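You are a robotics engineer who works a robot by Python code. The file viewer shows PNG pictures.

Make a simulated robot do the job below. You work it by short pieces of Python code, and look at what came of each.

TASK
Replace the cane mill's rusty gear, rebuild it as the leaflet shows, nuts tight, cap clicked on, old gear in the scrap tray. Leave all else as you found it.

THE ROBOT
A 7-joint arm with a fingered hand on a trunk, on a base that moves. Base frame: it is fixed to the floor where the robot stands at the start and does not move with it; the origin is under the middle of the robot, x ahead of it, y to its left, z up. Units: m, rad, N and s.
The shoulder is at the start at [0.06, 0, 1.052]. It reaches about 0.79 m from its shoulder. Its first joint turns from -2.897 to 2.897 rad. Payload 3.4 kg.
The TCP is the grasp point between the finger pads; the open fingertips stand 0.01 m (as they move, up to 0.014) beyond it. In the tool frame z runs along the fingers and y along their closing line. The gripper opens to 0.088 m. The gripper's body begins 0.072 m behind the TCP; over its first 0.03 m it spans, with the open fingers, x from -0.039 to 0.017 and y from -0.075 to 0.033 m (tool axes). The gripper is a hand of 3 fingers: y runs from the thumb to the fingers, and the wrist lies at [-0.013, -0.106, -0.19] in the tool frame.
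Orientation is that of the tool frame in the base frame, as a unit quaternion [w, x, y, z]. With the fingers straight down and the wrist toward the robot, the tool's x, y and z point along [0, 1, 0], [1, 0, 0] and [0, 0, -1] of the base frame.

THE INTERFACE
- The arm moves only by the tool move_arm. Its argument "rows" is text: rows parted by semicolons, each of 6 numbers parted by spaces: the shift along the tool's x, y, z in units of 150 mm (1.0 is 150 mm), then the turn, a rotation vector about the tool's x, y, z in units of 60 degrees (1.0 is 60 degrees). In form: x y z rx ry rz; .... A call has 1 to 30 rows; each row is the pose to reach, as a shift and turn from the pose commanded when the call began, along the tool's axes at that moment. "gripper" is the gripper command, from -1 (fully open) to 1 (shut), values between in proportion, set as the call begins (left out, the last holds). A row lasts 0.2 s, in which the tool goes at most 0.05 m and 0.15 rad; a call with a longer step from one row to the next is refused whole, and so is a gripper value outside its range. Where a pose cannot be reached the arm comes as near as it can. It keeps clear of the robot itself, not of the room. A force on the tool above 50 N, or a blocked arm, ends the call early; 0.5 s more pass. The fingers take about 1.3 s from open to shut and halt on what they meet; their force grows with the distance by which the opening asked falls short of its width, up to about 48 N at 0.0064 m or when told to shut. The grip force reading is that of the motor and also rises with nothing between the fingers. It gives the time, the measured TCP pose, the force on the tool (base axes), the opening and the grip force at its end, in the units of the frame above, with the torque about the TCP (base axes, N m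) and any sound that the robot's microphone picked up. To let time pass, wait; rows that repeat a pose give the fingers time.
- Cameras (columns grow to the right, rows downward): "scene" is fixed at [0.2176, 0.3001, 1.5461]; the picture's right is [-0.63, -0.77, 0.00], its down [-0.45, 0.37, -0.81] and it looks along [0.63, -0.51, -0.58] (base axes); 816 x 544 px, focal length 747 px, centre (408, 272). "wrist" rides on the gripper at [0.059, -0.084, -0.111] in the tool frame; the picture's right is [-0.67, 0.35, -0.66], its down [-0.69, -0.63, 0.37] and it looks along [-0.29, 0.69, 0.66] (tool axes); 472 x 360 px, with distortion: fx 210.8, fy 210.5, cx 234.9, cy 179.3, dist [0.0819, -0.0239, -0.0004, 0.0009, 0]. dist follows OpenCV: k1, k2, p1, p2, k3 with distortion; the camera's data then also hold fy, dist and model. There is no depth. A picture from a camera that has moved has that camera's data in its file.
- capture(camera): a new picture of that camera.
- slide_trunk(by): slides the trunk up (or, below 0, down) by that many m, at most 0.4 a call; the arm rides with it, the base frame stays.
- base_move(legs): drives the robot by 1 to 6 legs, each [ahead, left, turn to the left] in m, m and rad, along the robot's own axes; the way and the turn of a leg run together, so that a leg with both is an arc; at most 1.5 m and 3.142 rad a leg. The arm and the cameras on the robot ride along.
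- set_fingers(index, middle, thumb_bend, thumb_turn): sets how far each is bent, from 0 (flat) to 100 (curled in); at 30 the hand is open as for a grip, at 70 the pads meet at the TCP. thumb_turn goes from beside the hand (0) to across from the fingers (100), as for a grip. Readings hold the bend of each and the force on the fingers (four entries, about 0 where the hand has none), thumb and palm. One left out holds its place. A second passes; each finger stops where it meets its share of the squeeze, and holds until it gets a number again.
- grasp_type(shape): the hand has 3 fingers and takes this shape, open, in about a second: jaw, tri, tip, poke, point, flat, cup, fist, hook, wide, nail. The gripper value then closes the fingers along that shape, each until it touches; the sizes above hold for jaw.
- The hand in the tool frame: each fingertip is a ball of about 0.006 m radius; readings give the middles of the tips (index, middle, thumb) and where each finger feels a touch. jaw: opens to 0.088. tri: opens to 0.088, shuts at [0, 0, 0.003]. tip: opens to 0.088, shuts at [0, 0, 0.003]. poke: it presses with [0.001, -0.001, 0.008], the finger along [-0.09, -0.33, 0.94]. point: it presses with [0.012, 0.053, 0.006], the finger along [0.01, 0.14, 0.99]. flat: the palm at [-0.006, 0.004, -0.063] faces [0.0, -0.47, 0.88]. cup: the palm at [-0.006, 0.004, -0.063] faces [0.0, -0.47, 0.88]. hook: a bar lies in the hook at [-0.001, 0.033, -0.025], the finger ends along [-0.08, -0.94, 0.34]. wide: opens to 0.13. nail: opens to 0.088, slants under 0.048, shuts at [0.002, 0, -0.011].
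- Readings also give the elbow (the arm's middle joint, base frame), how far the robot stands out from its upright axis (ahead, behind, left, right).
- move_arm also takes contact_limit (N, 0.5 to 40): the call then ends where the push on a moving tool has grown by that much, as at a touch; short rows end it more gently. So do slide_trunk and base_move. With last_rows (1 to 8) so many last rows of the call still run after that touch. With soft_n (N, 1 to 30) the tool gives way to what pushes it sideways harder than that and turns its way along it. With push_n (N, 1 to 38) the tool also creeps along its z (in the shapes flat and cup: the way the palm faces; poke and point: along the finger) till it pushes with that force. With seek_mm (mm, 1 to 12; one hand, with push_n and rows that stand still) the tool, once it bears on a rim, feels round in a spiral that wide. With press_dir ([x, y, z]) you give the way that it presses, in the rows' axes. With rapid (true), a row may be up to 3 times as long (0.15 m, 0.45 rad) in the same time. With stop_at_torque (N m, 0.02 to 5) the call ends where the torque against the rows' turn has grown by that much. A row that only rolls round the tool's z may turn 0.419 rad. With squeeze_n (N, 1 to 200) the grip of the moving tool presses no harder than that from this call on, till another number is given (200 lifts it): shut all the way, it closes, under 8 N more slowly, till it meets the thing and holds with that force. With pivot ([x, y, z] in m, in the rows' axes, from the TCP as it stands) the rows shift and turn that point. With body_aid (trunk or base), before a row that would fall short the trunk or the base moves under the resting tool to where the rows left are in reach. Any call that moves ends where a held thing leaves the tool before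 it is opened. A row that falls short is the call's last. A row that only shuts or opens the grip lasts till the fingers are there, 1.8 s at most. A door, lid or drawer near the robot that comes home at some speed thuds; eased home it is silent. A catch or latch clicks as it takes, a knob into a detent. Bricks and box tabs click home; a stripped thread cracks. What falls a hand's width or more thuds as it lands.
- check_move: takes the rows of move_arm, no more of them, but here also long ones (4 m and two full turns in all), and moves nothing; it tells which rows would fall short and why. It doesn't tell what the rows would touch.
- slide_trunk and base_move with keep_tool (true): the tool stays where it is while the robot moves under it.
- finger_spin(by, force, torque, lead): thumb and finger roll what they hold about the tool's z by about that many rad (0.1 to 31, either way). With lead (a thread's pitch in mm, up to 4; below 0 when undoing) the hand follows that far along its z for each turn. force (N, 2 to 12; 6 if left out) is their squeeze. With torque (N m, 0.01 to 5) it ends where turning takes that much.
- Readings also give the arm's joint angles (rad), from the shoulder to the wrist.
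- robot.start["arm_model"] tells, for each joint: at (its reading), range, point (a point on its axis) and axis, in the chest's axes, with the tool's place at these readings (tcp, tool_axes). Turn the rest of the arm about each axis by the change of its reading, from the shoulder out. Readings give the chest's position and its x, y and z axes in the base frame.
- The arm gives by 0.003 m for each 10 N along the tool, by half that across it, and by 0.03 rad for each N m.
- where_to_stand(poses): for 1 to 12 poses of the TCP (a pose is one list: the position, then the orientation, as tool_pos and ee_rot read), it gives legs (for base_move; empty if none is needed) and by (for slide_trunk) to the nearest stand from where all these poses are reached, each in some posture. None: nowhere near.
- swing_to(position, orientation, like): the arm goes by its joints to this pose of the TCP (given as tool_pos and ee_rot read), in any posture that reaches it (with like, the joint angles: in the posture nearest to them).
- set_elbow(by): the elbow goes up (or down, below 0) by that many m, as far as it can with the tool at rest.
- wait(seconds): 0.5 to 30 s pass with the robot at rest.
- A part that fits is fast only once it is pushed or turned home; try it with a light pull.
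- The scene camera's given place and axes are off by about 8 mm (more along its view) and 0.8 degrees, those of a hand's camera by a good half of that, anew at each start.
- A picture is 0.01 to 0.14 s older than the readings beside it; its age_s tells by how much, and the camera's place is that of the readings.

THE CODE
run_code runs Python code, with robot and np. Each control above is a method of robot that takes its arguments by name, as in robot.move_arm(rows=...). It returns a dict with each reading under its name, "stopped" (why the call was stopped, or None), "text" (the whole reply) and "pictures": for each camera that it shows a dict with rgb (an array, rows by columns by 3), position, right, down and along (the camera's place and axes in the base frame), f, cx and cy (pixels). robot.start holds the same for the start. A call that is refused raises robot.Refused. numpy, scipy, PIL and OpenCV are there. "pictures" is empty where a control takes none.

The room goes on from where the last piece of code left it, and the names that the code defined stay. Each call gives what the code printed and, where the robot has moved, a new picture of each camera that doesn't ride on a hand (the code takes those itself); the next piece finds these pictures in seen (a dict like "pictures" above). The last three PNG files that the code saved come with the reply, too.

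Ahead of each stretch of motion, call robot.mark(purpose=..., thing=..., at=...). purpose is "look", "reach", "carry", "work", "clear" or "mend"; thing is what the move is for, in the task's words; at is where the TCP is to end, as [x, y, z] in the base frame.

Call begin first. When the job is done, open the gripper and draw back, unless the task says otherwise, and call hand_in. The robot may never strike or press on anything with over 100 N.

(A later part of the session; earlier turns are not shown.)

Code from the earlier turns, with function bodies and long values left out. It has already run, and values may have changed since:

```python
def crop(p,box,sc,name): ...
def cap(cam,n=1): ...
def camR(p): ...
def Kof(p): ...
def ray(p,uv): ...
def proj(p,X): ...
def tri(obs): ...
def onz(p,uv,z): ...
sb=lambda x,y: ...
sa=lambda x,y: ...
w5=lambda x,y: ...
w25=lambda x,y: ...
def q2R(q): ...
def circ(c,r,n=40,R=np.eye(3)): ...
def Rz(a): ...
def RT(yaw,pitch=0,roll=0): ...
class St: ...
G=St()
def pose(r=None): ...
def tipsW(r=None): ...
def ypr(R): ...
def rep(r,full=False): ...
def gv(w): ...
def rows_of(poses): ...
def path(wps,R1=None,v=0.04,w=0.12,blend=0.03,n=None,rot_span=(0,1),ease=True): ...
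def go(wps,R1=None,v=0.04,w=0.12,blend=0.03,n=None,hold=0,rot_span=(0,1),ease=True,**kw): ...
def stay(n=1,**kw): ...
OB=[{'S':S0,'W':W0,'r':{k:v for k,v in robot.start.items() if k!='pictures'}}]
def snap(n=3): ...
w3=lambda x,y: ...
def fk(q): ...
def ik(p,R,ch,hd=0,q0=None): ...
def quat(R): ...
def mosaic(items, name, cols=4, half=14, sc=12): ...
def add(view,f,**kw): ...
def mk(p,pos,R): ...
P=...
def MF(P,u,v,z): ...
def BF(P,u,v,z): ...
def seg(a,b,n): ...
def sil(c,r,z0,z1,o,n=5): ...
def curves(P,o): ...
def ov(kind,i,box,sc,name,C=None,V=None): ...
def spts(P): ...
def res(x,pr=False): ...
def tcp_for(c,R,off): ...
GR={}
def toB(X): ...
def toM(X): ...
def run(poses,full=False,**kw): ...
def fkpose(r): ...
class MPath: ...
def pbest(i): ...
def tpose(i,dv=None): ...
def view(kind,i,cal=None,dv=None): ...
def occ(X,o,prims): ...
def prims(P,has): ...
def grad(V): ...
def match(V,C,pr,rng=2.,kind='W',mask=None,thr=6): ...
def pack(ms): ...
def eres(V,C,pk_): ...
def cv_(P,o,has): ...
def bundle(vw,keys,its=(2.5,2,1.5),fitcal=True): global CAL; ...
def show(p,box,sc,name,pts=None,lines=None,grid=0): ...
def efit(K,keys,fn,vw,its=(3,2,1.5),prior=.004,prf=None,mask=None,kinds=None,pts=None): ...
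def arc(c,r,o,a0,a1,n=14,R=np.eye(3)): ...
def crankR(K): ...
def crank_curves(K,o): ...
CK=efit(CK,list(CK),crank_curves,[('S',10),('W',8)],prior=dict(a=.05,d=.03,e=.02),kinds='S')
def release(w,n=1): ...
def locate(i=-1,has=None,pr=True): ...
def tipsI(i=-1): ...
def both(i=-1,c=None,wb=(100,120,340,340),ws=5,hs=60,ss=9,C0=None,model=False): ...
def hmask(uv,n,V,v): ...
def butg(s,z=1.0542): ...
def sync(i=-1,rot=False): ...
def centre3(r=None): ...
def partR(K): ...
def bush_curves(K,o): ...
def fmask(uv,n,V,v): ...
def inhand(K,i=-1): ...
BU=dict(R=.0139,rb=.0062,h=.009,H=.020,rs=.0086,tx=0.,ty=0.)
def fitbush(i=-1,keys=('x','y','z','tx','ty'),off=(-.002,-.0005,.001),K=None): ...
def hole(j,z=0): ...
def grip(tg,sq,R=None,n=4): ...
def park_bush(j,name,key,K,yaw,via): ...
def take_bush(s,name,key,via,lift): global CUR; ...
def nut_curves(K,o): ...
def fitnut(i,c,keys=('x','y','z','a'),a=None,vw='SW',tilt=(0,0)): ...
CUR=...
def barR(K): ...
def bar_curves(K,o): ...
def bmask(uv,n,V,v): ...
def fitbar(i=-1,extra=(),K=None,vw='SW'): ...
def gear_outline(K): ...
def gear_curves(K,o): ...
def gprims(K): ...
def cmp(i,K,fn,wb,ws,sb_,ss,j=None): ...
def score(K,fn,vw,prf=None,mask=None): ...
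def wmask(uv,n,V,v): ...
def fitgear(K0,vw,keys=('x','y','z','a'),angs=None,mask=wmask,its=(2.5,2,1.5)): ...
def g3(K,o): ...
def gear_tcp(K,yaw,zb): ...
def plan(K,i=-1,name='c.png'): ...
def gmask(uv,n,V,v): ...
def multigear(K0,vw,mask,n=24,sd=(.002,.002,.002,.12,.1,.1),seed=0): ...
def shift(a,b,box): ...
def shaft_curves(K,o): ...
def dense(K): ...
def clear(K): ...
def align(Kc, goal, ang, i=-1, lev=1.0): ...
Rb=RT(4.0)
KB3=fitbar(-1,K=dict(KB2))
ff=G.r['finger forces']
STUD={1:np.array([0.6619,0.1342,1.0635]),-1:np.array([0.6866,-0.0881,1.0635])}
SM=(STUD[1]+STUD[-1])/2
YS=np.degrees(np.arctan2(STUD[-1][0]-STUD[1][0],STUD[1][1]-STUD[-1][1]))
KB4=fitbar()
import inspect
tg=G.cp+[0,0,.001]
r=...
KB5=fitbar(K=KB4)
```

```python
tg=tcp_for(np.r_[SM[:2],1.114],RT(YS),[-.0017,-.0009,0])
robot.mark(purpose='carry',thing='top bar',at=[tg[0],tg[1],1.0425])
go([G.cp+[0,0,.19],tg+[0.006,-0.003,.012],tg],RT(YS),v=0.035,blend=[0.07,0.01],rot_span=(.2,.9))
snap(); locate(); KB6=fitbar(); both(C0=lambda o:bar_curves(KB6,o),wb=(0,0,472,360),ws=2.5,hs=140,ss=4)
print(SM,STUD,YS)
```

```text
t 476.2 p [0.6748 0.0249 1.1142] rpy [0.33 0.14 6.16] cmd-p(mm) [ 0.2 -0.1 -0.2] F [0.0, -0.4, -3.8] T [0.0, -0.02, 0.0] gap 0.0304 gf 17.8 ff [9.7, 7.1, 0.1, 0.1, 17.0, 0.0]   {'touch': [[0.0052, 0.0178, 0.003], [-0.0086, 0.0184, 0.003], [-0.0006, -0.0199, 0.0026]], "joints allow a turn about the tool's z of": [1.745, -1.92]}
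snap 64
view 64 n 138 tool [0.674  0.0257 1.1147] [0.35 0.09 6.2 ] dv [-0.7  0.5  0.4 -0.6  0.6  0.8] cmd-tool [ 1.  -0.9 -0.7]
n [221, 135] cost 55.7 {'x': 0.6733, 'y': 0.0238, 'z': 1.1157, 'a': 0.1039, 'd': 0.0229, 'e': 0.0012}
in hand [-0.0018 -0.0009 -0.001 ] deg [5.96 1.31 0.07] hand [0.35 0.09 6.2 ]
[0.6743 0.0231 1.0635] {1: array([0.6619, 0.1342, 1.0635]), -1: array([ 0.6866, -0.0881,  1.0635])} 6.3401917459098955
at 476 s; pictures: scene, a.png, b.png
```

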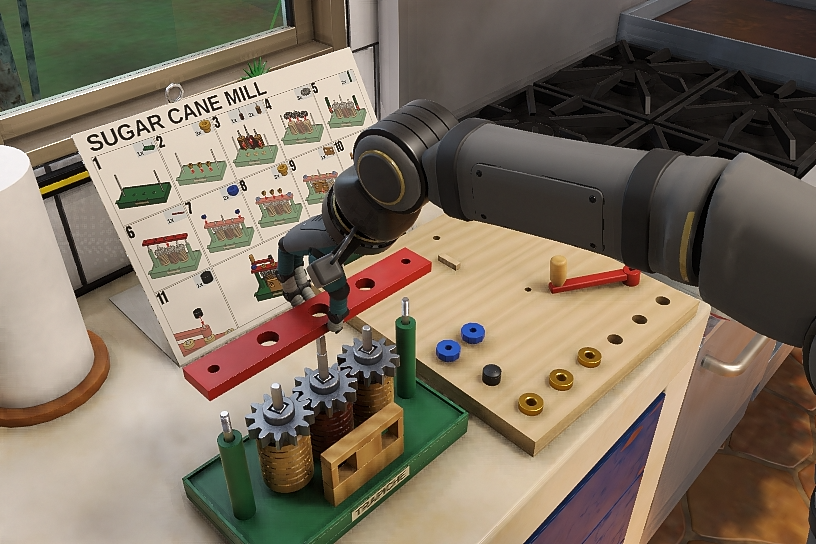

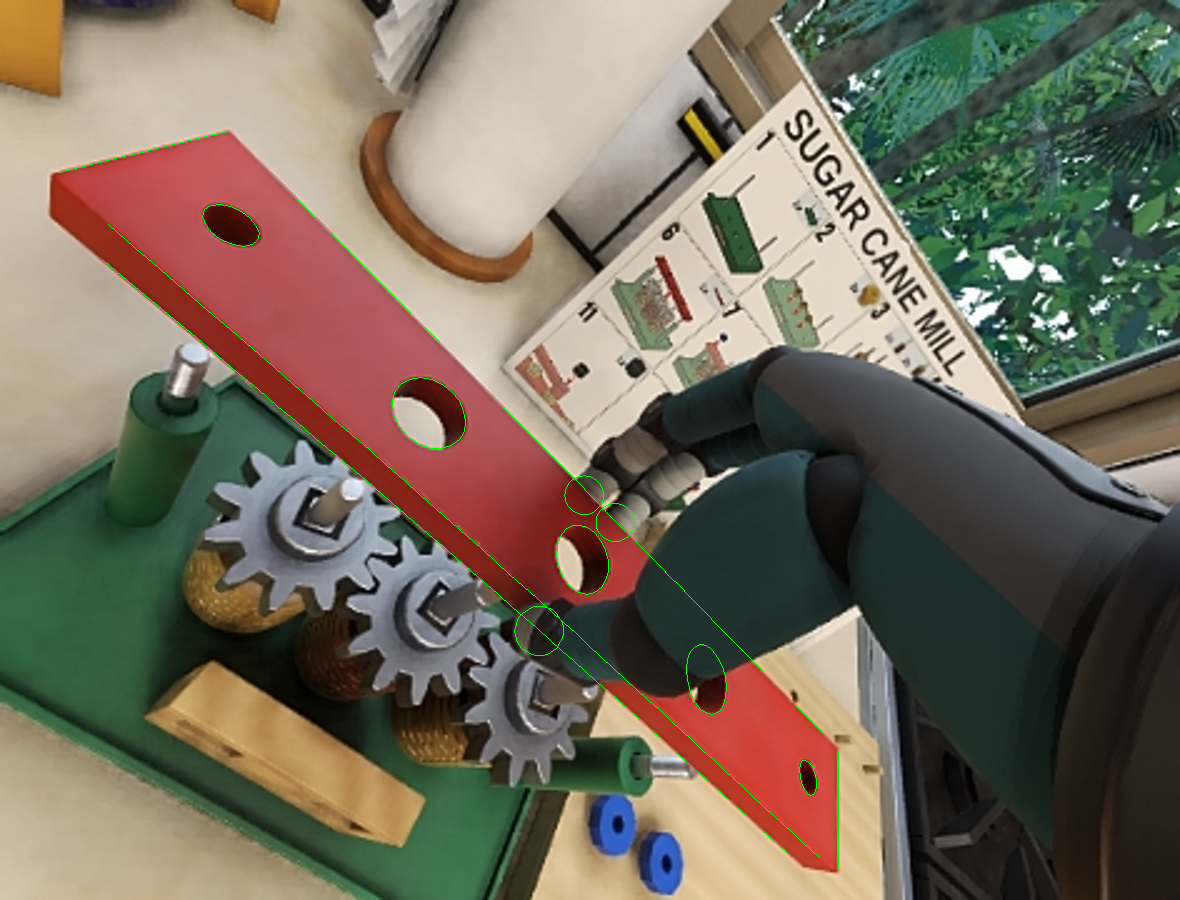

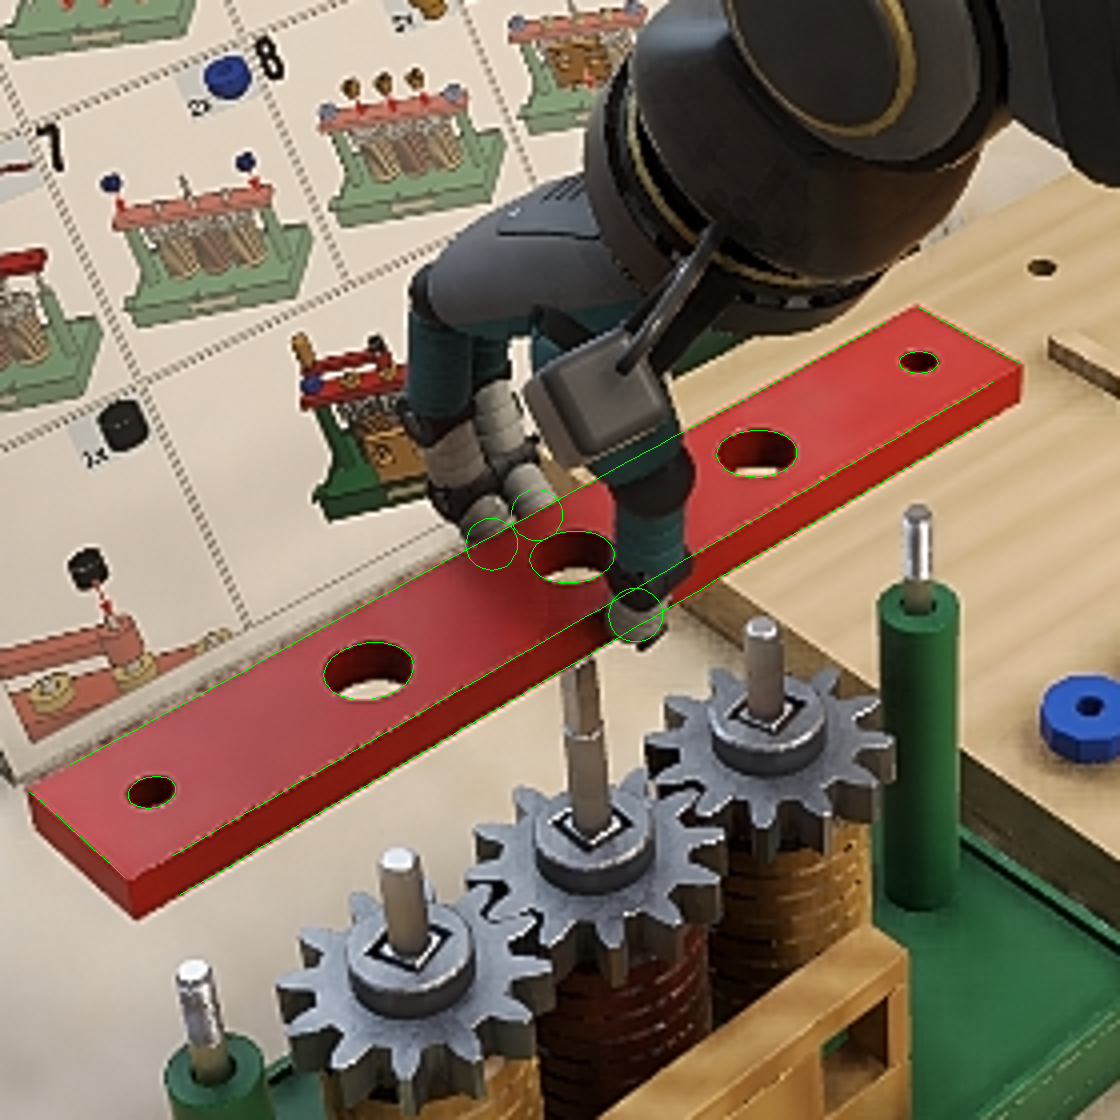

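```python
def baralign(K,z,i=-1):
    p,R=tpose(i); c=np.array([K['x'],K['y'],K['z']]); Q=Rz(YS)@barR(K).T
    return np.r_[SM[:2],z]+Q@(p-c),Q@R
p1,R1=baralign(KB6,1.0795); print(p1,ypr(R1))
p,R=sync(); G.cR=R
go([p1+[0,0,.024],p1],R1,v=0.008,blend=.005,rot_span=(0,.5),contact_limit=3)
snap(); locate(); KB7=fitbar()
def holes(K):
    R=barR(K); c=np.array([K['x'],K['y'],K['z']])
    for s in(1,-1): print(s,((c+R@[0,s*K['ps'],-K['h']]-STUD[s])*1000).round(1))
holes(KB7)
both(C0=lambda o:bar_curves(KB7,o),wb=(0,0,472,360),ws=2.5,hs=140,ss=4)
```

```text
[0.675  0.0249 1.0785] [-0.9604  0.0271  6.5772]
view 64 n 138 tool [0.674  0.0257 1.1147] [0.35 0.09 6.19] dv [-0.7  0.5  0.4 -0.6  0.6  0.8] cmd-tool [ 1.  -0.9 -0.7]
t 478.4 p [0.676  0.0237 1.0783] rpy [-0.9  -0.19  6.57] cmd-p(mm) [-1.   1.2  0.2] F [0.3, -0.1, -3.4] T [0.02, -0.01, 0.0] gap 0.0304 gf 18.0 ff [9.7, 7.3, 0.0, 0.1, 17.0, 0.0]   {'touch': [[0.0054, 0.018, 0.0029], [-0.0089, 0.018, 0.0033], [-0.0001, -0.0202, 0.0021]], "joints allow a turn about the tool's z of": [1.92, -2.094]}
snap 65
view 65 n 136 tool [0.6754 0.0242 1.0782] [-0.92 -0.15  6.65] dv [-0.1 -0.   0.4 -0.4  0.6  0.7] cmd-tool [-0.4  0.7  0.3]
n [212, 136] cost 63.2 {'x': 0.6746, 'y': 0.0223, 'z': 1.0791, 'a': 0.1115, 'd': 0.0016, 'e': -0.0008}
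in hand [-0.0018 -0.001  -0.0009] deg [ 6.39  0.09 -0.05] hand [-0.92 -0.15  6.65]
1 [ 0.3 -0.9  4.8]
-1 [ 0.4 -0.5  4.5]
at 478 s; pictures: scene, a.png, b.png
```

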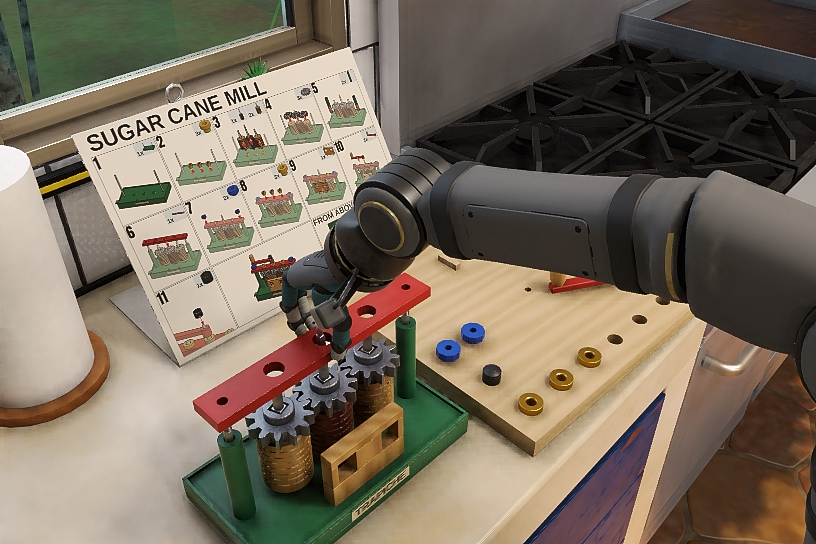

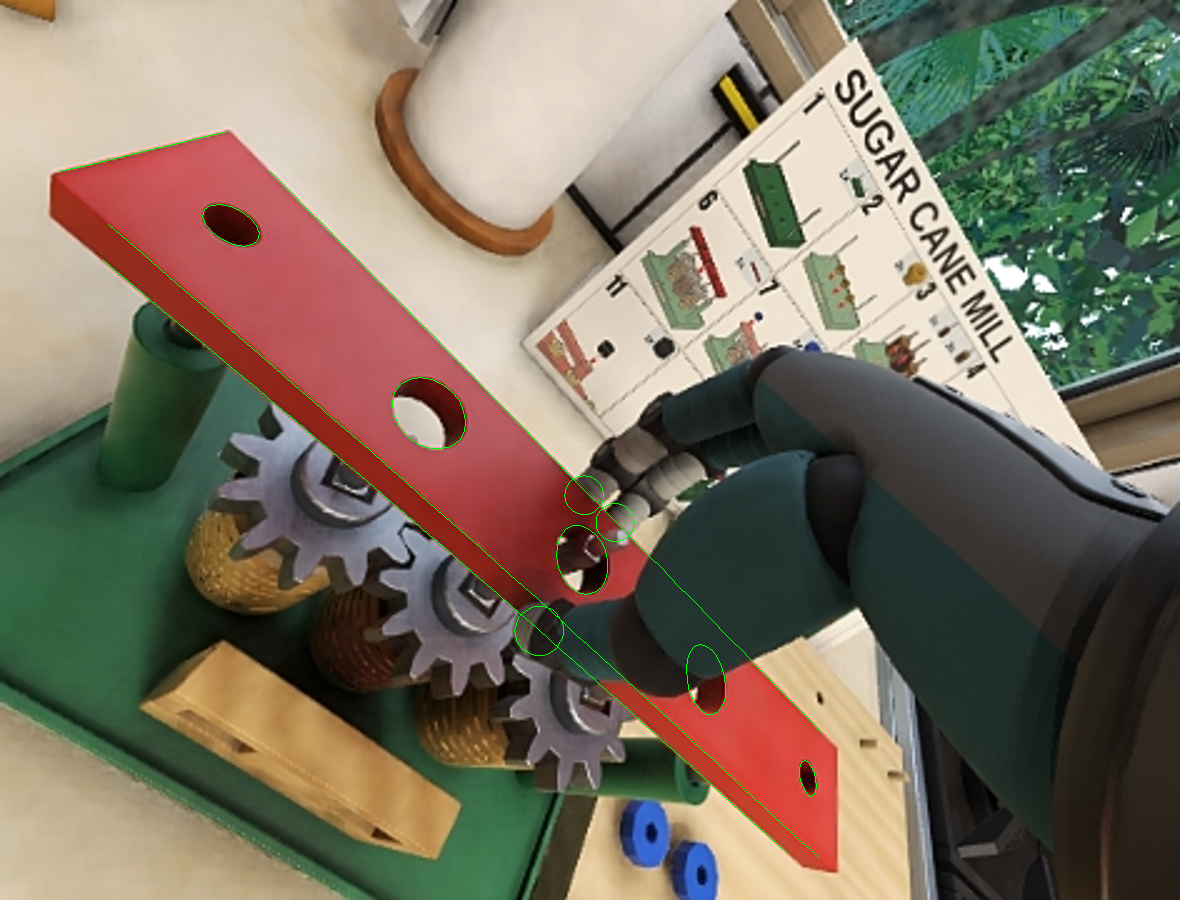

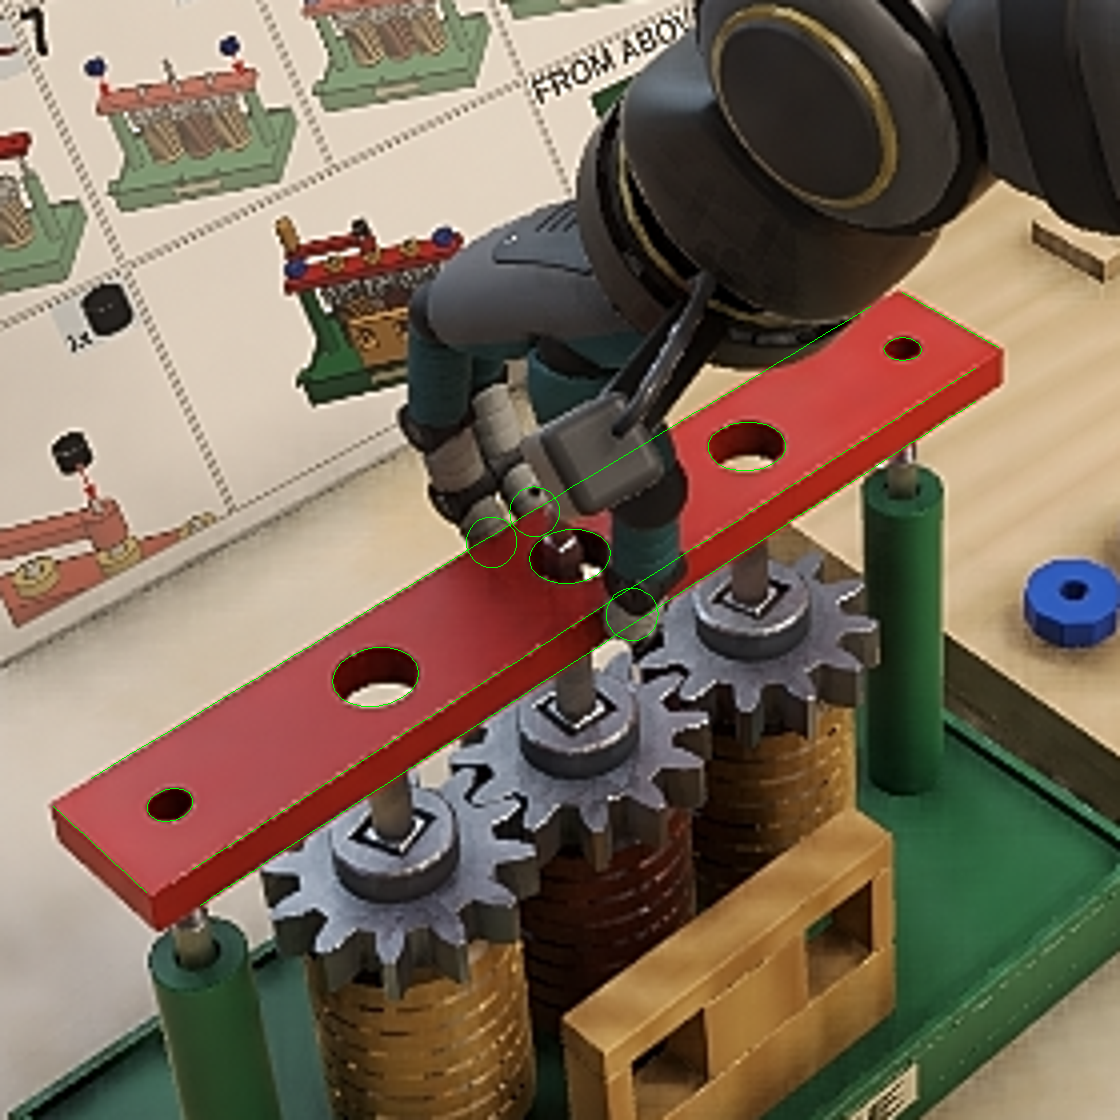

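```python
a=G.cp+[-.0003,.0007,-.003]; b=np.r_[a[:2],1.0415]
go([a,b],v=0.004,blend=.001,ease=False,contact_limit=4)
snap(); locate(); KB8=fitbar(); holes(KB8)
both(C0=lambda o:bar_curves(KB8,o),wb=(0,0,472,360),ws=2.5,hs=140,ss=4)
```

```text
t 480.8 p [0.676  0.0247 1.0434] rpy [-0.83 -0.28  6.57] cmd-p(mm) [-1.3  0.9 -1.9] F [0.0, 0.8, 1.7] T [0.0, -0.02, -0.06] gap 0.0302 gf 17.8 ff [10.0, 7.3, 0.0, 0.0, 17.3, 0.1]   {'touch': [[0.0052, 0.0182, 0.0028], [-0.0094, 0.018, 0.0034], [-0.0009, -0.0209, 0.0017]], "joints allow a turn about the tool's z of": [2.094, -2.269]}
snap 66
view 66 n 116 tool [0.6751 0.0252 1.0434] [-0.89 -0.27  6.59] dv [-0.8 -0.3 -0.2 -0.1  0.9  0.1] cmd-tool [-0.5  0.4 -1.9]
n [185, 127] cost 92.1 {'x': 0.6742, 'y': 0.0231, 'z': 1.0446, 'a': 0.1162, 'd': 0.001, 'e': -0.0018}
in hand [-0.002  -0.0011 -0.0012] deg [ 6.66  0.06 -0.1 ] hand [-0.89 -0.27  6.59]
1 [ -0.6  -0.2 -29.8]
-1 [  0.6   0.3 -30. ]
at 481 s; pictures: scene, a.png, b.png
```

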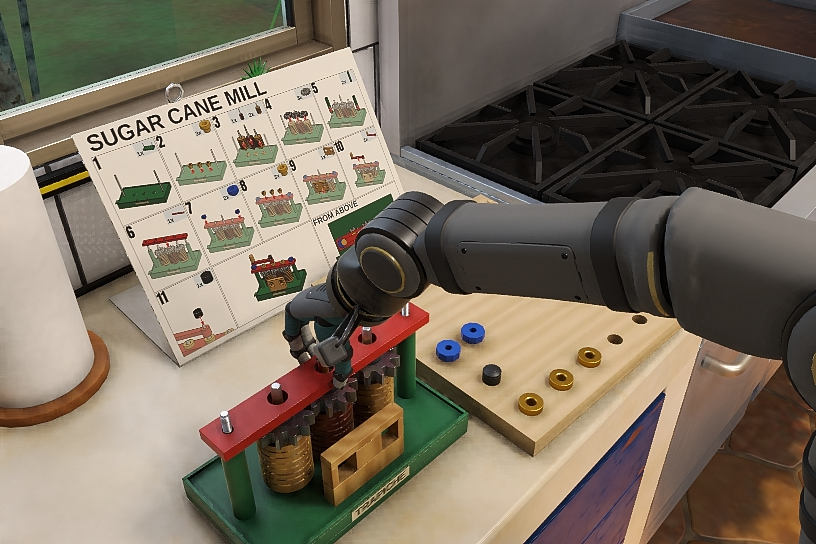

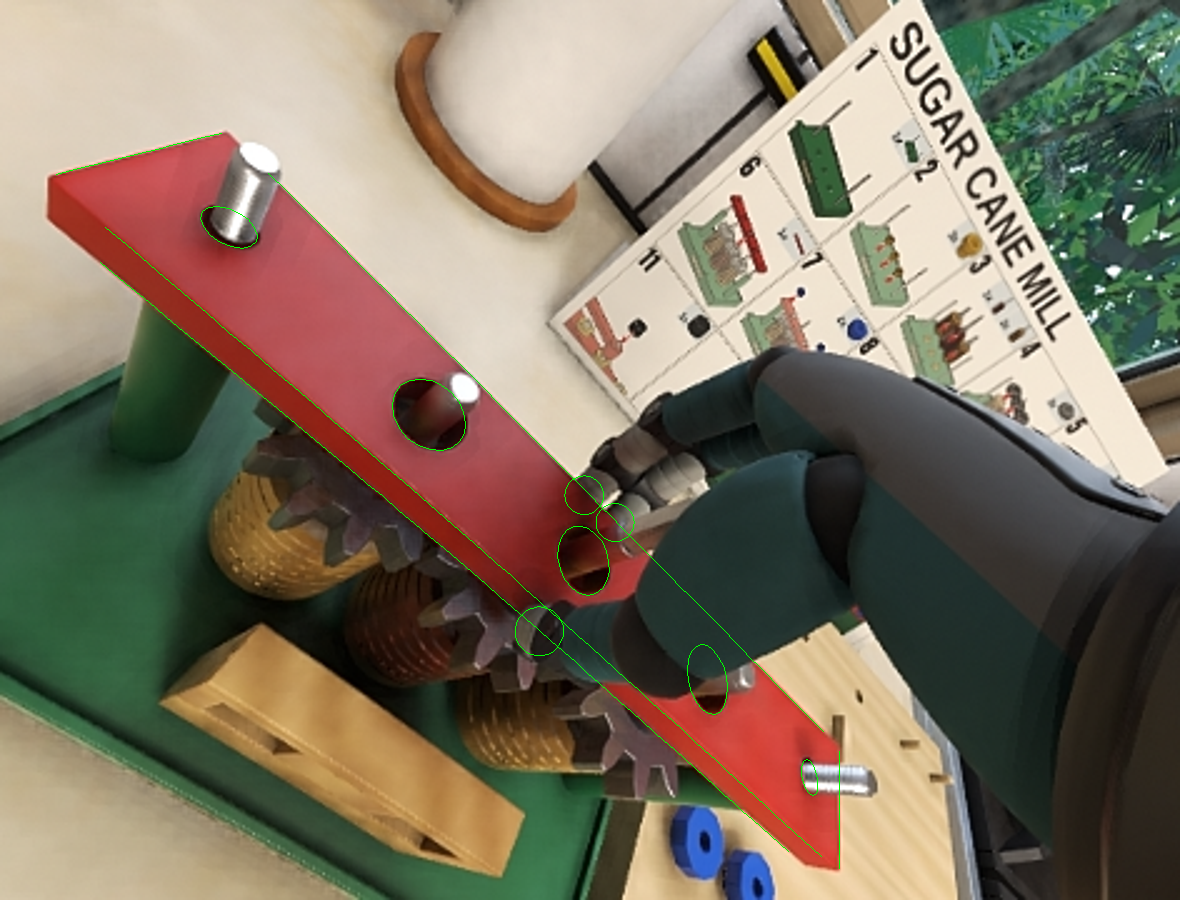

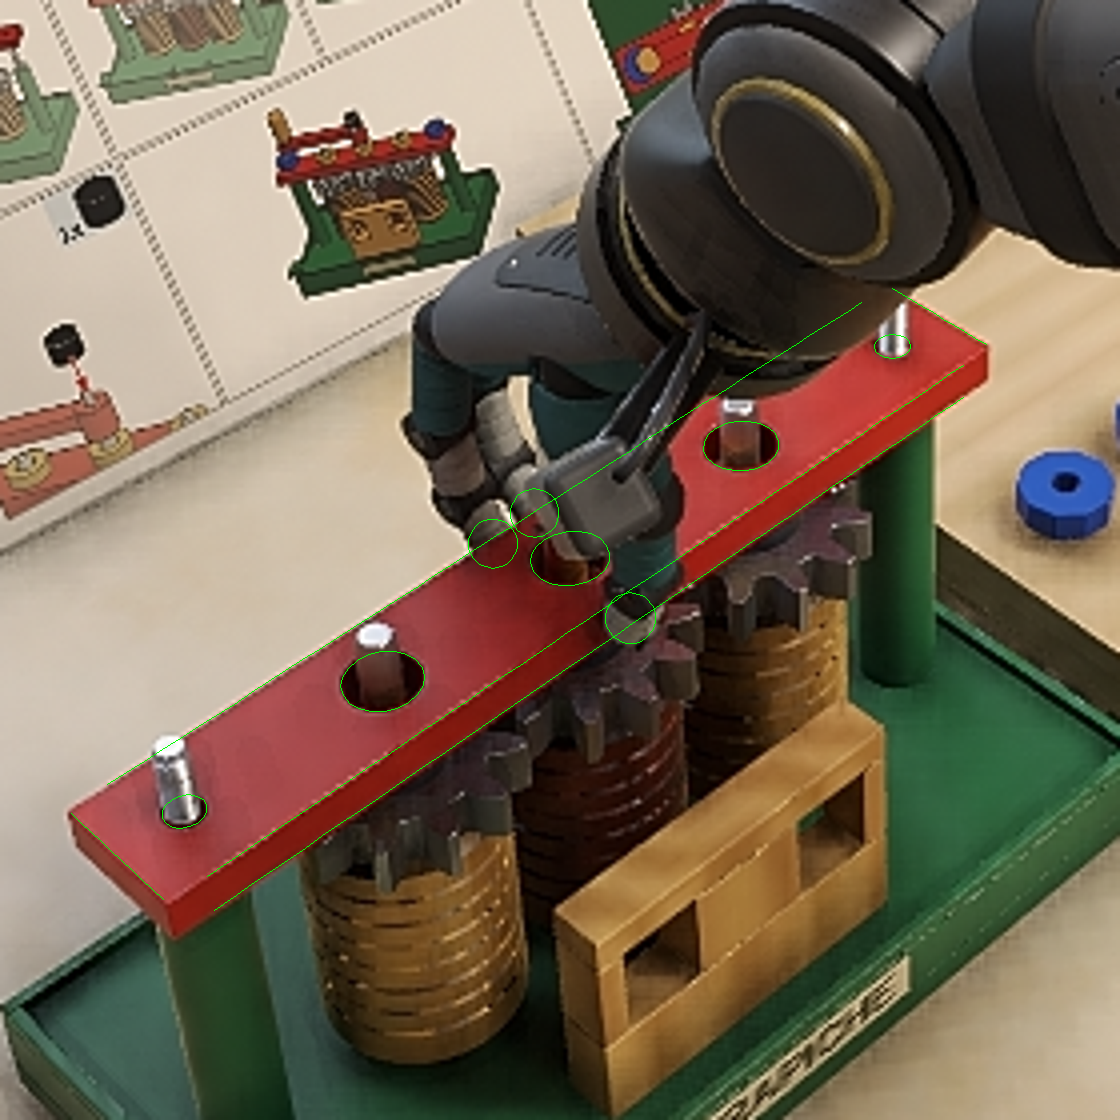

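```python
for i in (41,42,43,66):
    print(i,OB[i]['r']['tool_pos'],OB[i]['r']['force'],OB[i]['r']['shape'])
    K=fitbar(i,K=KB8)
    K=fitbar(i,K=KB8,vw='S')
from PIL import Image
ims=[Image.fromarray(OB[i]['S']['rgb']).crop((185,390,285,490)).resize((600,600),Image.LANCZOS) for i in (43,66)]
ims+=[Image.fromarray(OB[i]['S']['rgb']).crop((360,280,460,380)).resize((600,600),Image.LANCZOS) for i in (43,66)]
im=Image.new('RGB',(1200,1200)); [im.paste(x,((k%2)*600,(k//2)*600)) for k,x in enumerate(ims)]; im.save('a.png')
```

```text
41 [0.6744, 0.0253, 1.1273] [-0.2, -0.5, -0.1] jaw
n [244, 166] cost 93.5 {'x': 0.6745, 'y': 0.0229, 'z': 1.0444, 'a': 0.1098, 'd': 0.0011, 'e': -0.0037}
in hand [-0.0017 -0.0008  0.0813] deg [ 6.29  0.06 -0.21] hand [-0.29 -0.05  6.48]
n [247] cost 64.6 {'x': 0.672, 'y': 0.0242, 'z': 1.0471, 'a': 0.1161, 'd': 0.0086, 'e': -0.0012}
in hand [-0.0001 -0.0031  0.0786] deg [ 6.65  0.49 -0.07] hand [-0.29 -0.05  6.48]
42 [0.6761, 0.0247, 1.0418] [-0.3, -0.2, -0.5] jaw
n [185, 133] cost 91.8 {'x': 0.6746, 'y': 0.0227, 'z': 1.044, 'a': 0.1104, 'd': 0.0019, 'e': 0.0044}
in hand [-0.0019 -0.001  -0.0021] deg [6.32 0.11 0.25] hand [-0.31 -0.01  6.46]
n [184] cost 46.2 {'x': 0.6722, 'y': 0.024, 'z': 1.0468, 'a': 0.1141, 'd': 0.0076, 'e': 0.003}
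in hand [-0.0004 -0.0033 -0.0049] deg [6.54 0.43 0.17] hand [-0.31 -0.01  6.46]
43 [0.676, 0.0242, 1.0418] [0.0, 0.7, -0.3] jaw
n [183, 133] cost 84.1 {'x': 0.6745, 'y': 0.0224, 'z': 1.0442, 'a': 0.1097, 'd': 0.0015, 'e': 0.0028}
in hand [-0.002  -0.001  -0.0023] deg [6.29 0.08 0.16] hand [-0.32  0.01  6.51]
n [182] cost 41.4 {'x': 0.6722, 'y': 0.0236, 'z': 1.0469, 'a': 0.1133, 'd': 0.0071, 'e': -0.0008}
in hand [-0.0006 -0.0031 -0.005 ] deg [ 6.49  0.41 -0.04] hand [-0.32  0.01  6.51]
66 [0.676, 0.0247, 1.0434] [0.0, 0.8, 1.7] jaw
n [185, 127] cost 92.1 {'x': 0.6742, 'y': 0.0231, 'z': 1.0446, 'a': 0.1162, 'd': 0.001, 'e': -0.0018}
in hand [-0.002  -0.0011 -0.0012] deg [ 6.66  0.06 -0.1 ] hand [-0.89 -0.27  6.59]
n [187] cost 49.9 {'x': 0.6722, 'y': 0.024, 'z': 1.0465, 'a': 0.1211, 'd': 0.006, 'e': -0.0021}
in hand [-0.0009 -0.003  -0.0032] deg [ 6.94  0.34 -0.12] hand [-0.89 -0.27  6.59]
at 481 s; pictures: a.png
```

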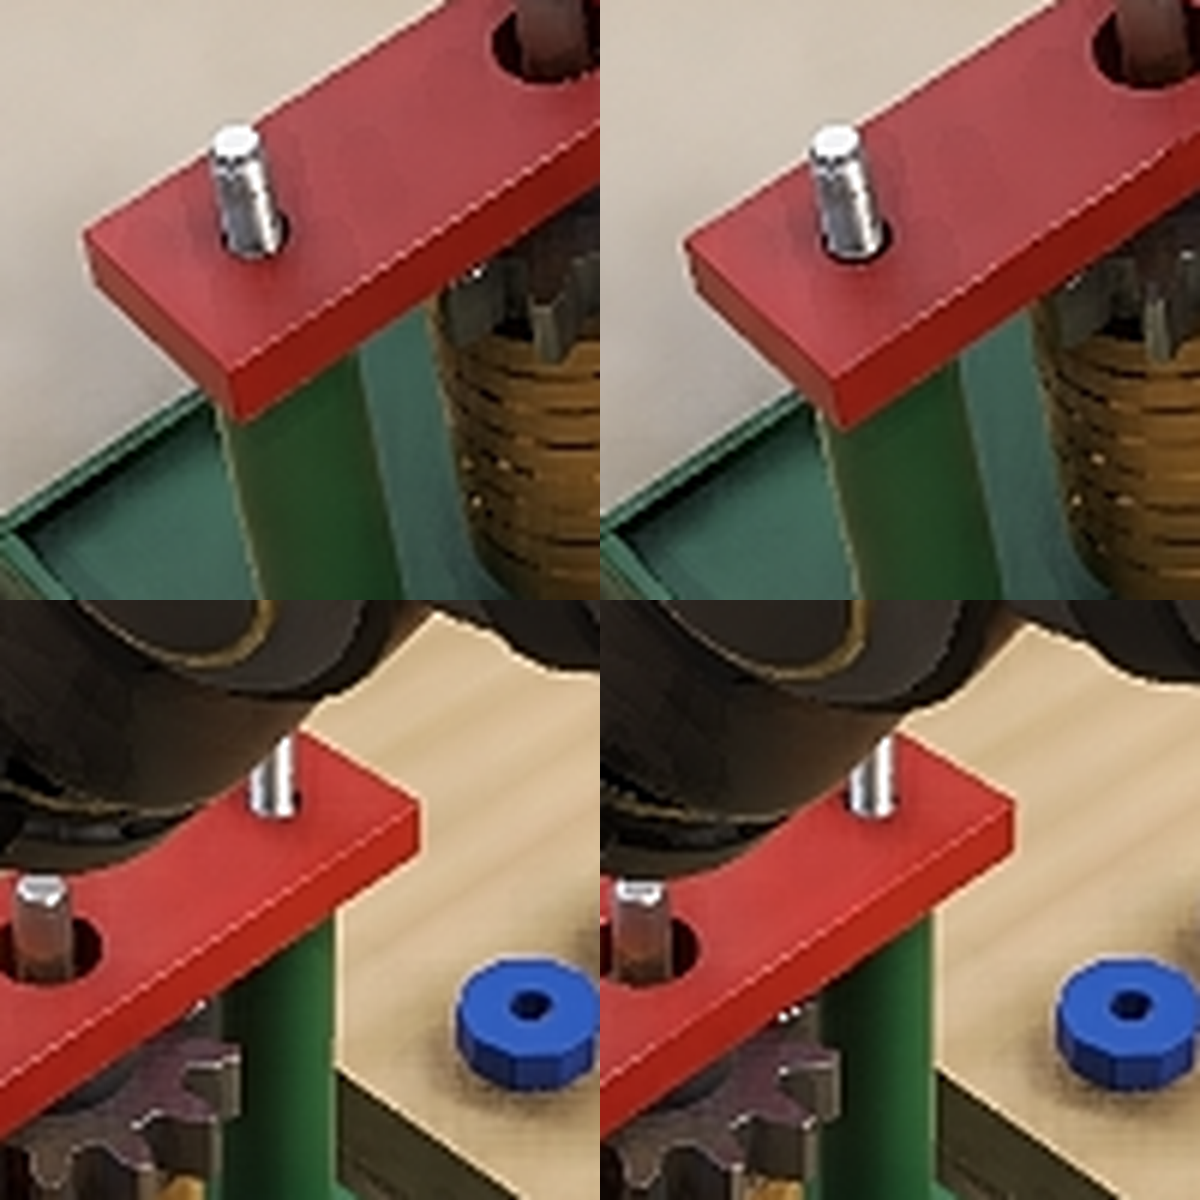

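```python
for k,r in enumerate(G.log):
    if r.get('shape')=='tip':
        ex=[l for l in r['text'].split('\n') if l.split(':')[0] not in ('time_s','tool_pos','ee_rot','force','mean force','ft_torque','finger_gap','gripper_force','shape','bend','finger forces','fingertips','joint angles','elbow','trunk travel left (down, up)','robot x, y, heading','stands out','chest position','chest axes','touch',"joints allow a turn about the tool's z of")]
        print(k,r['time_s'],r['tool_pos'],ypr(q2R(r['ee_rot'])).round(1),r['finger_gap'],r['gripper_force'],r['fingertips'],r.get("joints allow a turn about the tool's z of"),ex)
```

```text
40 89.1 [0.687, -0.0886, 1.0913] [0.  0.2 5.9] 0.0792 0.1 [[0.0007, 0.0453, 0.003], [-0.0071, -0.0015, -0.0369], [0.0004, -0.0493, 0.0021]] None []
41 90.8 [0.6892, -0.0896, 1.0582] [0.  0.2 5.9] 0.0436 0.1 [[0.0009, 0.0258, 0.0036], [-0.0078, -0.0033, -0.0401], [0.0004, -0.0304, 0.0034]] [2.269, -1.745] []
42 109.8 [0.6878, -0.0884, 1.0596] [-0.4 -0.2 66.1] 0.031 0.1 [[0.0006, 0.0216, 0.0047], [-0.0078, -0.0033, -0.0401], [0.0, -0.0229, 0.0018]] None ['fingers rolled: -3.142', 'strokes: 2']
43 184.4 [0.686, -0.0884, 1.0649] [-1.  -0.3 95.6] 0.0332 0.1 [[-0.0011, 0.0234, 0.0036], [-0.0078, -0.0033, -0.0401], [0.0002, -0.0237, 0.0026]] None ['fingers rolled: -16.232', 'strokes: 6']
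44 185.2 [0.6872, -0.088, 1.0618] [ 0.1 -0.  95.6] 0.0332 0.2 [[-0.0011, 0.0234, 0.0036], [-0.0078, -0.0033, -0.0401], [0.0002, -0.0237, 0.0026]] [3.84, -0.175] []
45 244.2 [0.6875, -0.0879, 1.071] [-0.2  0.2 85.6] 0.0232 7.8 [[-0.0004, 0.0168, 0.0028], [-0.0084, -0.0019, -0.0494], [0.0012, -0.0191, 0.0025]] None ['fingers rolled: -12.392', 'strokes: 5', 'stopped: it has come off its thread and is still held']
46 245.5 [0.6874, -0.0879, 1.0911] [ 0.2  0.  85.5] 0.0237 8.3 [[-0.0004, 0.0168, 0.0028], [-0.0084, -0.0019, -0.0494], [-0.0006, -0.0194, 0.0022]] [3.491, -0.349] []
47 249.5 [0.7031, -0.1655, 0.9472] [ 0.  0. 20.] 0.0233 8.1 [[-0.0004, 0.0168, 0.0028], [-0.0084, -0.0019, -0.0494], [-0.0006, -0.0194, 0.0022]] [2.793, -1.571] []
48 250.9 [0.7017, -0.1661, 0.9404] [ 0.  0. 20.] 0.0233 8.1 [[-0.0004, 0.0168, 0.0028], [-0.0084, -0.0019, -0.0494], [-0.0006, -0.0194, 0.0022]] [2.793, -1.571] ["stopped in row 3: the force on the tool changed by as much as was asked; the commanded pose now lies on the row's line, as far along as the tool got"]
49 252.3 [0.7016, -0.166, 0.9403] [ 0.  0. 20.] 0.0425 0.1 [[-0.0005, 0.0272, 0.0042], [-0.0082, -0.0031, -0.0407], [-0.0002, -0.0282, 0.0037]] [2.793, -1.571] []
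50 256.8 [0.6617, 0.1344, 1.0579] [ -0.1   0.1 -19.8] 0.0425 0.0 [[-0.0005, 0.0272, 0.0042], [-0.0088, -0.0022, -0.04], [-0.0001, -0.029, 0.0032]] [1.222, -2.618] []
51 322.0 [0.6627, 0.1341, 1.0625] [ -1.   -0.3 109.7] 0.03 0.0 [[-0.0005, 0.0224, 0.0051], [-0.0073, -0.004, -0.0399], [-0.0006, -0.0223, 0.0026]] None ['fingers rolled: -14.835', 'strokes: 6']
52 322.6 [0.6626, 0.136, 1.0626] [  0.2  -0.  109.7] 0.03 0.0 [[-0.0005, 0.0224, 0.0051], [-0.0073, -0.004, -0.0399], [-0.0006, -0.0223, 0.0026]] [3.491, -0.349] []
53 380.3 [0.6618, 0.1347, 1.0715] [ -0.6  -0.4 109.2] 0.0249 7.9 [[0.0003, 0.0173, 0.0025], [-0.0068, -0.001, -0.0497], [0.0005, -0.0193, 0.0022]] None ['fingers rolled: -12.566', 'strokes: 5', 'stopped: it has come off its thread and is still held']
54 381.6 [0.6623, 0.1341, 1.0919] [ -0.1   0.  109.3] 0.024 8.1 [[0.0003, 0.0173, 0.0025], [-0.0068, -0.001, -0.0497], [0.0005, -0.0204, 0.0035]] [3.316, -0.175] []
55 388.5 [0.7084, -0.2112, 0.9456] [-0.2  0.  10.2] 0.0239 8.1 [[0.0003, 0.0173, 0.0025], [-0.0068, -0.001, -0.0497], [-0.0002, -0.0189, 0.0034]] [2.618, -1.396] []
56 389.8 [0.7071, -0.2108, 0.9402] [-0.2  0.  10.2] 0.0239 8.3 [[-0.0001, 0.0159, 0.0028], [-0.0068, -0.001, -0.0497], [-0.0019, -0.0204, 0.003]] [2.618, -1.396] ["stopped in row 3: the force on the tool changed by as much as was asked; the commanded pose now lies on the row's line, as far along as the tool got"]
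57 391.4 [0.7071, -0.2107, 0.9402] [-0.2  0.  10.2] 0.0437 0.1 [[0.0003, 0.0271, 0.0028], [-0.0066, -0.0032, -0.0396], [0.0001, -0.0286, 0.0031]] [2.618, -1.396] []
58 395.2 [0.6741, 0.0251, 1.1275] [-0.3  0.   6.6] 0.0437 0.0 [[0.0003, 0.0271, 0.0028], [-0.0066, -0.0032, -0.0396], [0.0001, -0.0286, 0.0031]] [1.745, -1.745] []
at 481 s; pictures: none, as the robot has not moved
```

```python
CUR=CUR|{'bar'}
robot.mark(purpose='clear',thing='top bar',at=list(G.cp+[0,0,.08]))
sync(); release(0.052)
KN=GR['nut-1_park']['K']; cN=np.array([KN['x'],KN['y'],KN['z']])
Rn=RT(-1.3); tg=tcp_for(cN,Rn,[0,-.001,-.002])
robot.mark(purpose='reach',thing='nut',at=list(tg))
go([np.r_[G.cp[:2],1.14],np.r_[tg[:2],1.125],tg+[0,0,.05]],Rn,v=0.045,blend=[0.035,0.06],rot_span=(.25,.9))
rep(robot.grasp_type(shape='tip'))
snap(); locate(); KN1=fitnut(-1,cN,a=KN['a']); cN2=np.array([GR['nut1_park']['K'][k] for k in 'xyz']); KN2=fitnut(-1,cN2,a=GR['nut1_park']['K']['a'])
both(C0=lambda o:{**nut_curves(KN1,o),**{'x'+k:v for k,v in nut_curves(KN2,o).items()}},wb=(0,0,472,360),ws=2.5,hs=80,ss=6)
```

```text
view 66 n 120 tool [0.6751 0.0252 1.0434] [-0.89 -0.26  6.59] dv [-0.8 -0.3 -0.2 -0.1  1.   0.1] cmd-tool [-0.5  0.4 -1.9]
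t 482.4 p [0.6747 0.0238 1.042 ] rpy [-0.9  -0.19  6.57] cmd-p(mm) [0.4 1.4 1.4] F [0.6, 0.5, -0.8] T [0.0, 0.0, -0.02] gap 0.0512 gf 0.0 ff [0.0, 0.0, 0.0, 0.0, 0.1, 0.1]   {'mean force': [0.1, 0.51, 0.93], "joints allow a turn about the tool's z of": [2.094, -2.269]}
t 485.3 p [ 0.7031 -0.1667  0.9877] rpy [-0.4  -0.25 -1.46] cmd-p(mm) [0.3 0.5 1. ] F [0.2, 0.4, 0.2] T [0.0, 0.01, 0.01] gap 0.0516 gf 0.0 ff [0.0, 0.1, 0.1, 0.0, 0.0, 0.0]   {"joints allow a turn about the tool's z of": [2.443, -1.92]}
t 486.2 p [ 0.7029 -0.1667  0.9879] rpy [-0.4  -0.25 -1.46] cmd-p(mm) [0.5 0.5 0.8] F [0.0, 0.1, -0.4] T [-0.03, 0.03, 0.0] gap 0.0833 gf 0.0 ff [0.0, 0.1, 0.1, 0.0, 0.0, 0.0]   
snap 67
view 67 n 136 tool [ 0.7034 -0.1663  0.9872] [-0.37 -0.18 -1.35] dv [ 0.2  0.3 -1.1  0.  -0.5  1.5] cmd-tool [0.1 0.2 1.5]
nut 122.1 {'x': 0.7019, 'y': -0.1663, 'z': 0.941, 'a': 0.3092} ang 17.7
nut 44.9 {'x': 0.7057, 'y': -0.2106, 'z': 0.942, 'a': 0.158} ang 9.1
at 486 s; pictures: scene, a.png, b.png
```

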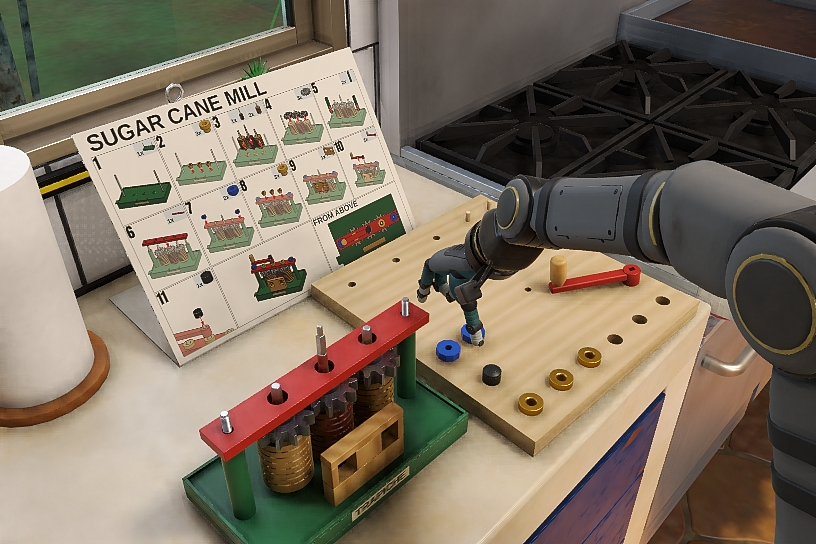

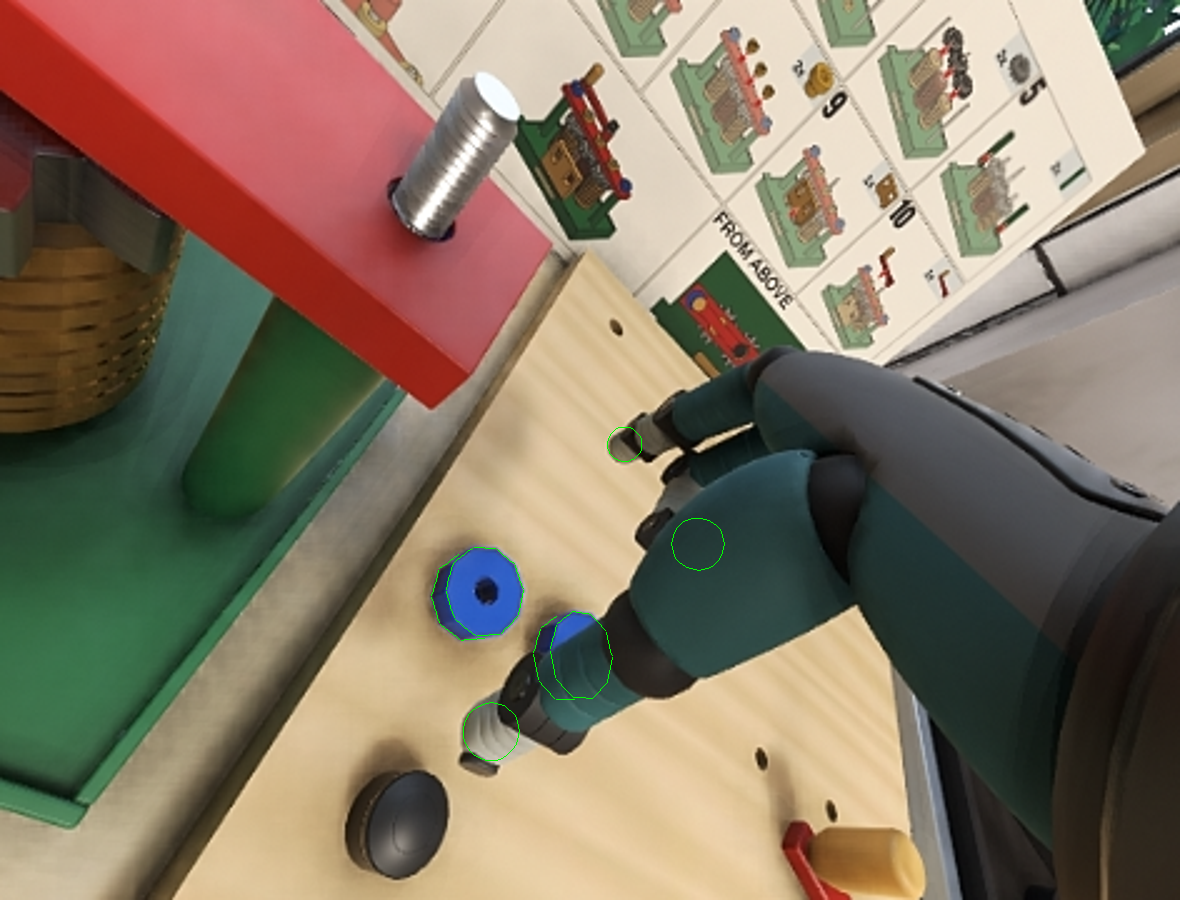

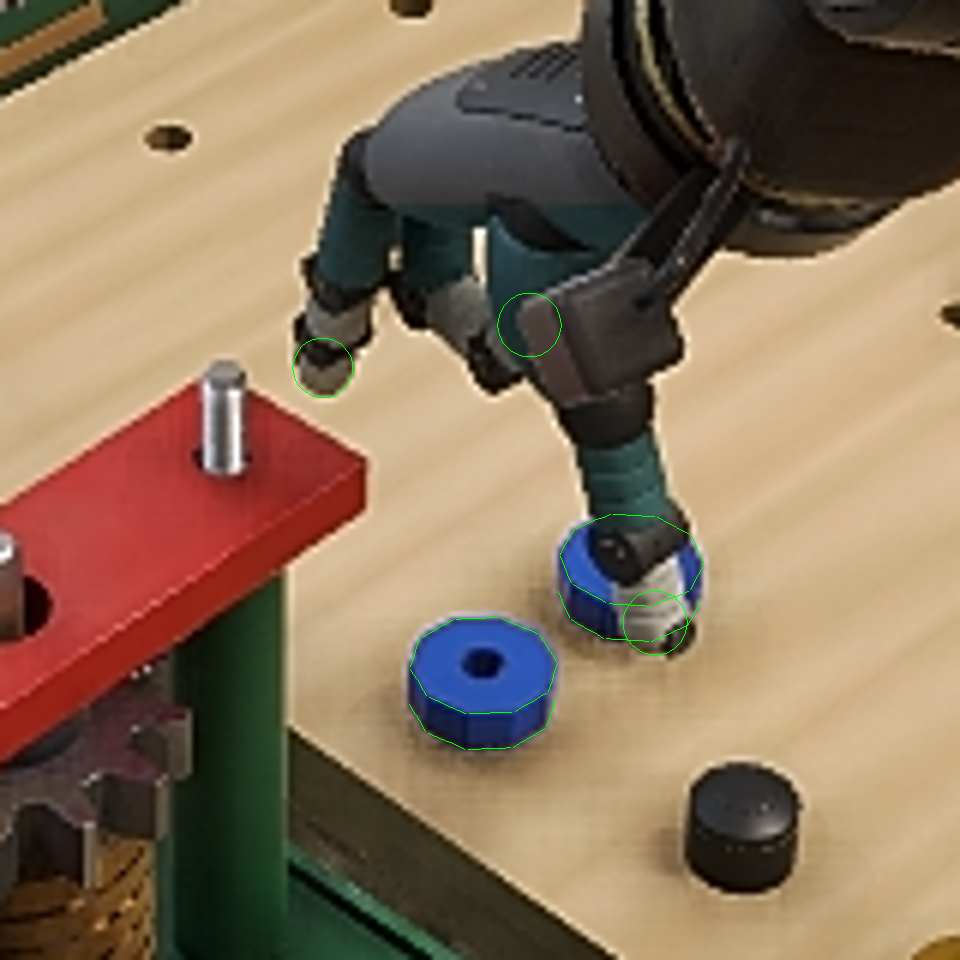

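```python
Rn=RT(-0.3); cN=np.array([.7021,-.1662,.9408]); tg=tcp_for(cN,Rn,[0,-.001,-.002]); sync()
go([tg+[0,0,.012],tg+[0,0,.0005]],Rn,v=0.012,blend=.004,gripper=gv(0.044))
snap(); sync()
ok=grip(tg,8); print(ok)
snap(); locate(); KN1=fitnut(-1,cN,a=KN1['a']); print(inhand(KN1))
both(C0=lambda o:nut_curves(KN1,o),wb=(140,130,340,330),ws=5,hs=50,ss=9)
```

```text
view 67 n 137 tool [ 0.7034 -0.1663  0.9872] [-0.37 -0.18 -1.35] dv [ 0.2  0.3 -1.1  0.  -0.5  1.6] cmd-tool [0.1 0.2 1.5]
t 487.8 p [ 0.7035 -0.1679  0.9395] rpy [ 0.   -0.32 -0.32] cmd-p(mm) [-0.4  1.7 -0.2] F [-0.8, -0.3, 0.2] T [-0.02, -0.01, -0.03] gap 0.0431 gf 0.1 ff [0.1, 0.0, 0.0, 0.0, 0.1, 0.1]   {"joints allow a turn about the tool's z of": [2.443, -1.92]}
snap 68
view 68 n 106 tool [ 0.7036 -0.1671  0.9391] [-0.01 -0.31 -0.31] dv [-0.1  0.4 -0.3 -0.3  0.1 -0.1] cmd-tool [-0.5  0.9  0.2]
t 489.2 p [ 0.7032 -0.1674  0.939 ] rpy [ 0.   -0.32 -0.32] cmd-p(mm) [-0.1  1.2 -0.2] F [-0.8, -0.5, -0.3] T [0.03, -0.04, 0.0] gap 0.0274 gf 6.9 ff [5.6, 0.0, 0.0, 0.0, 5.6, 0.0]   {'mean force': [0.06, -0.22, 0.05], 'touch': [[0.0022, 0.015, 0.003], None, [0.0021, -0.0144, 0.0026]], "joints allow a turn about the tool's z of": [2.443, -1.92]}
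True
snap 69
view 69 n 106 tool [ 0.7033 -0.1666  0.9386] [ 0.01 -0.27 -0.31] dv [-0.1  0.4 -0.3 -0.1  0.5 -0. ] cmd-tool [-0.2  0.4  0.2]
nut 65.7 {'x': 0.704, 'y': -0.1655, 'z': 0.9412, 'a': 0.2814} ang 16.1
(array([ 0.001 ,  0.0007, -0.0026]), array([ 0.0001,  0.0048, -1.    ]))
at 489 s; pictures: scene, a.png, b.png
```

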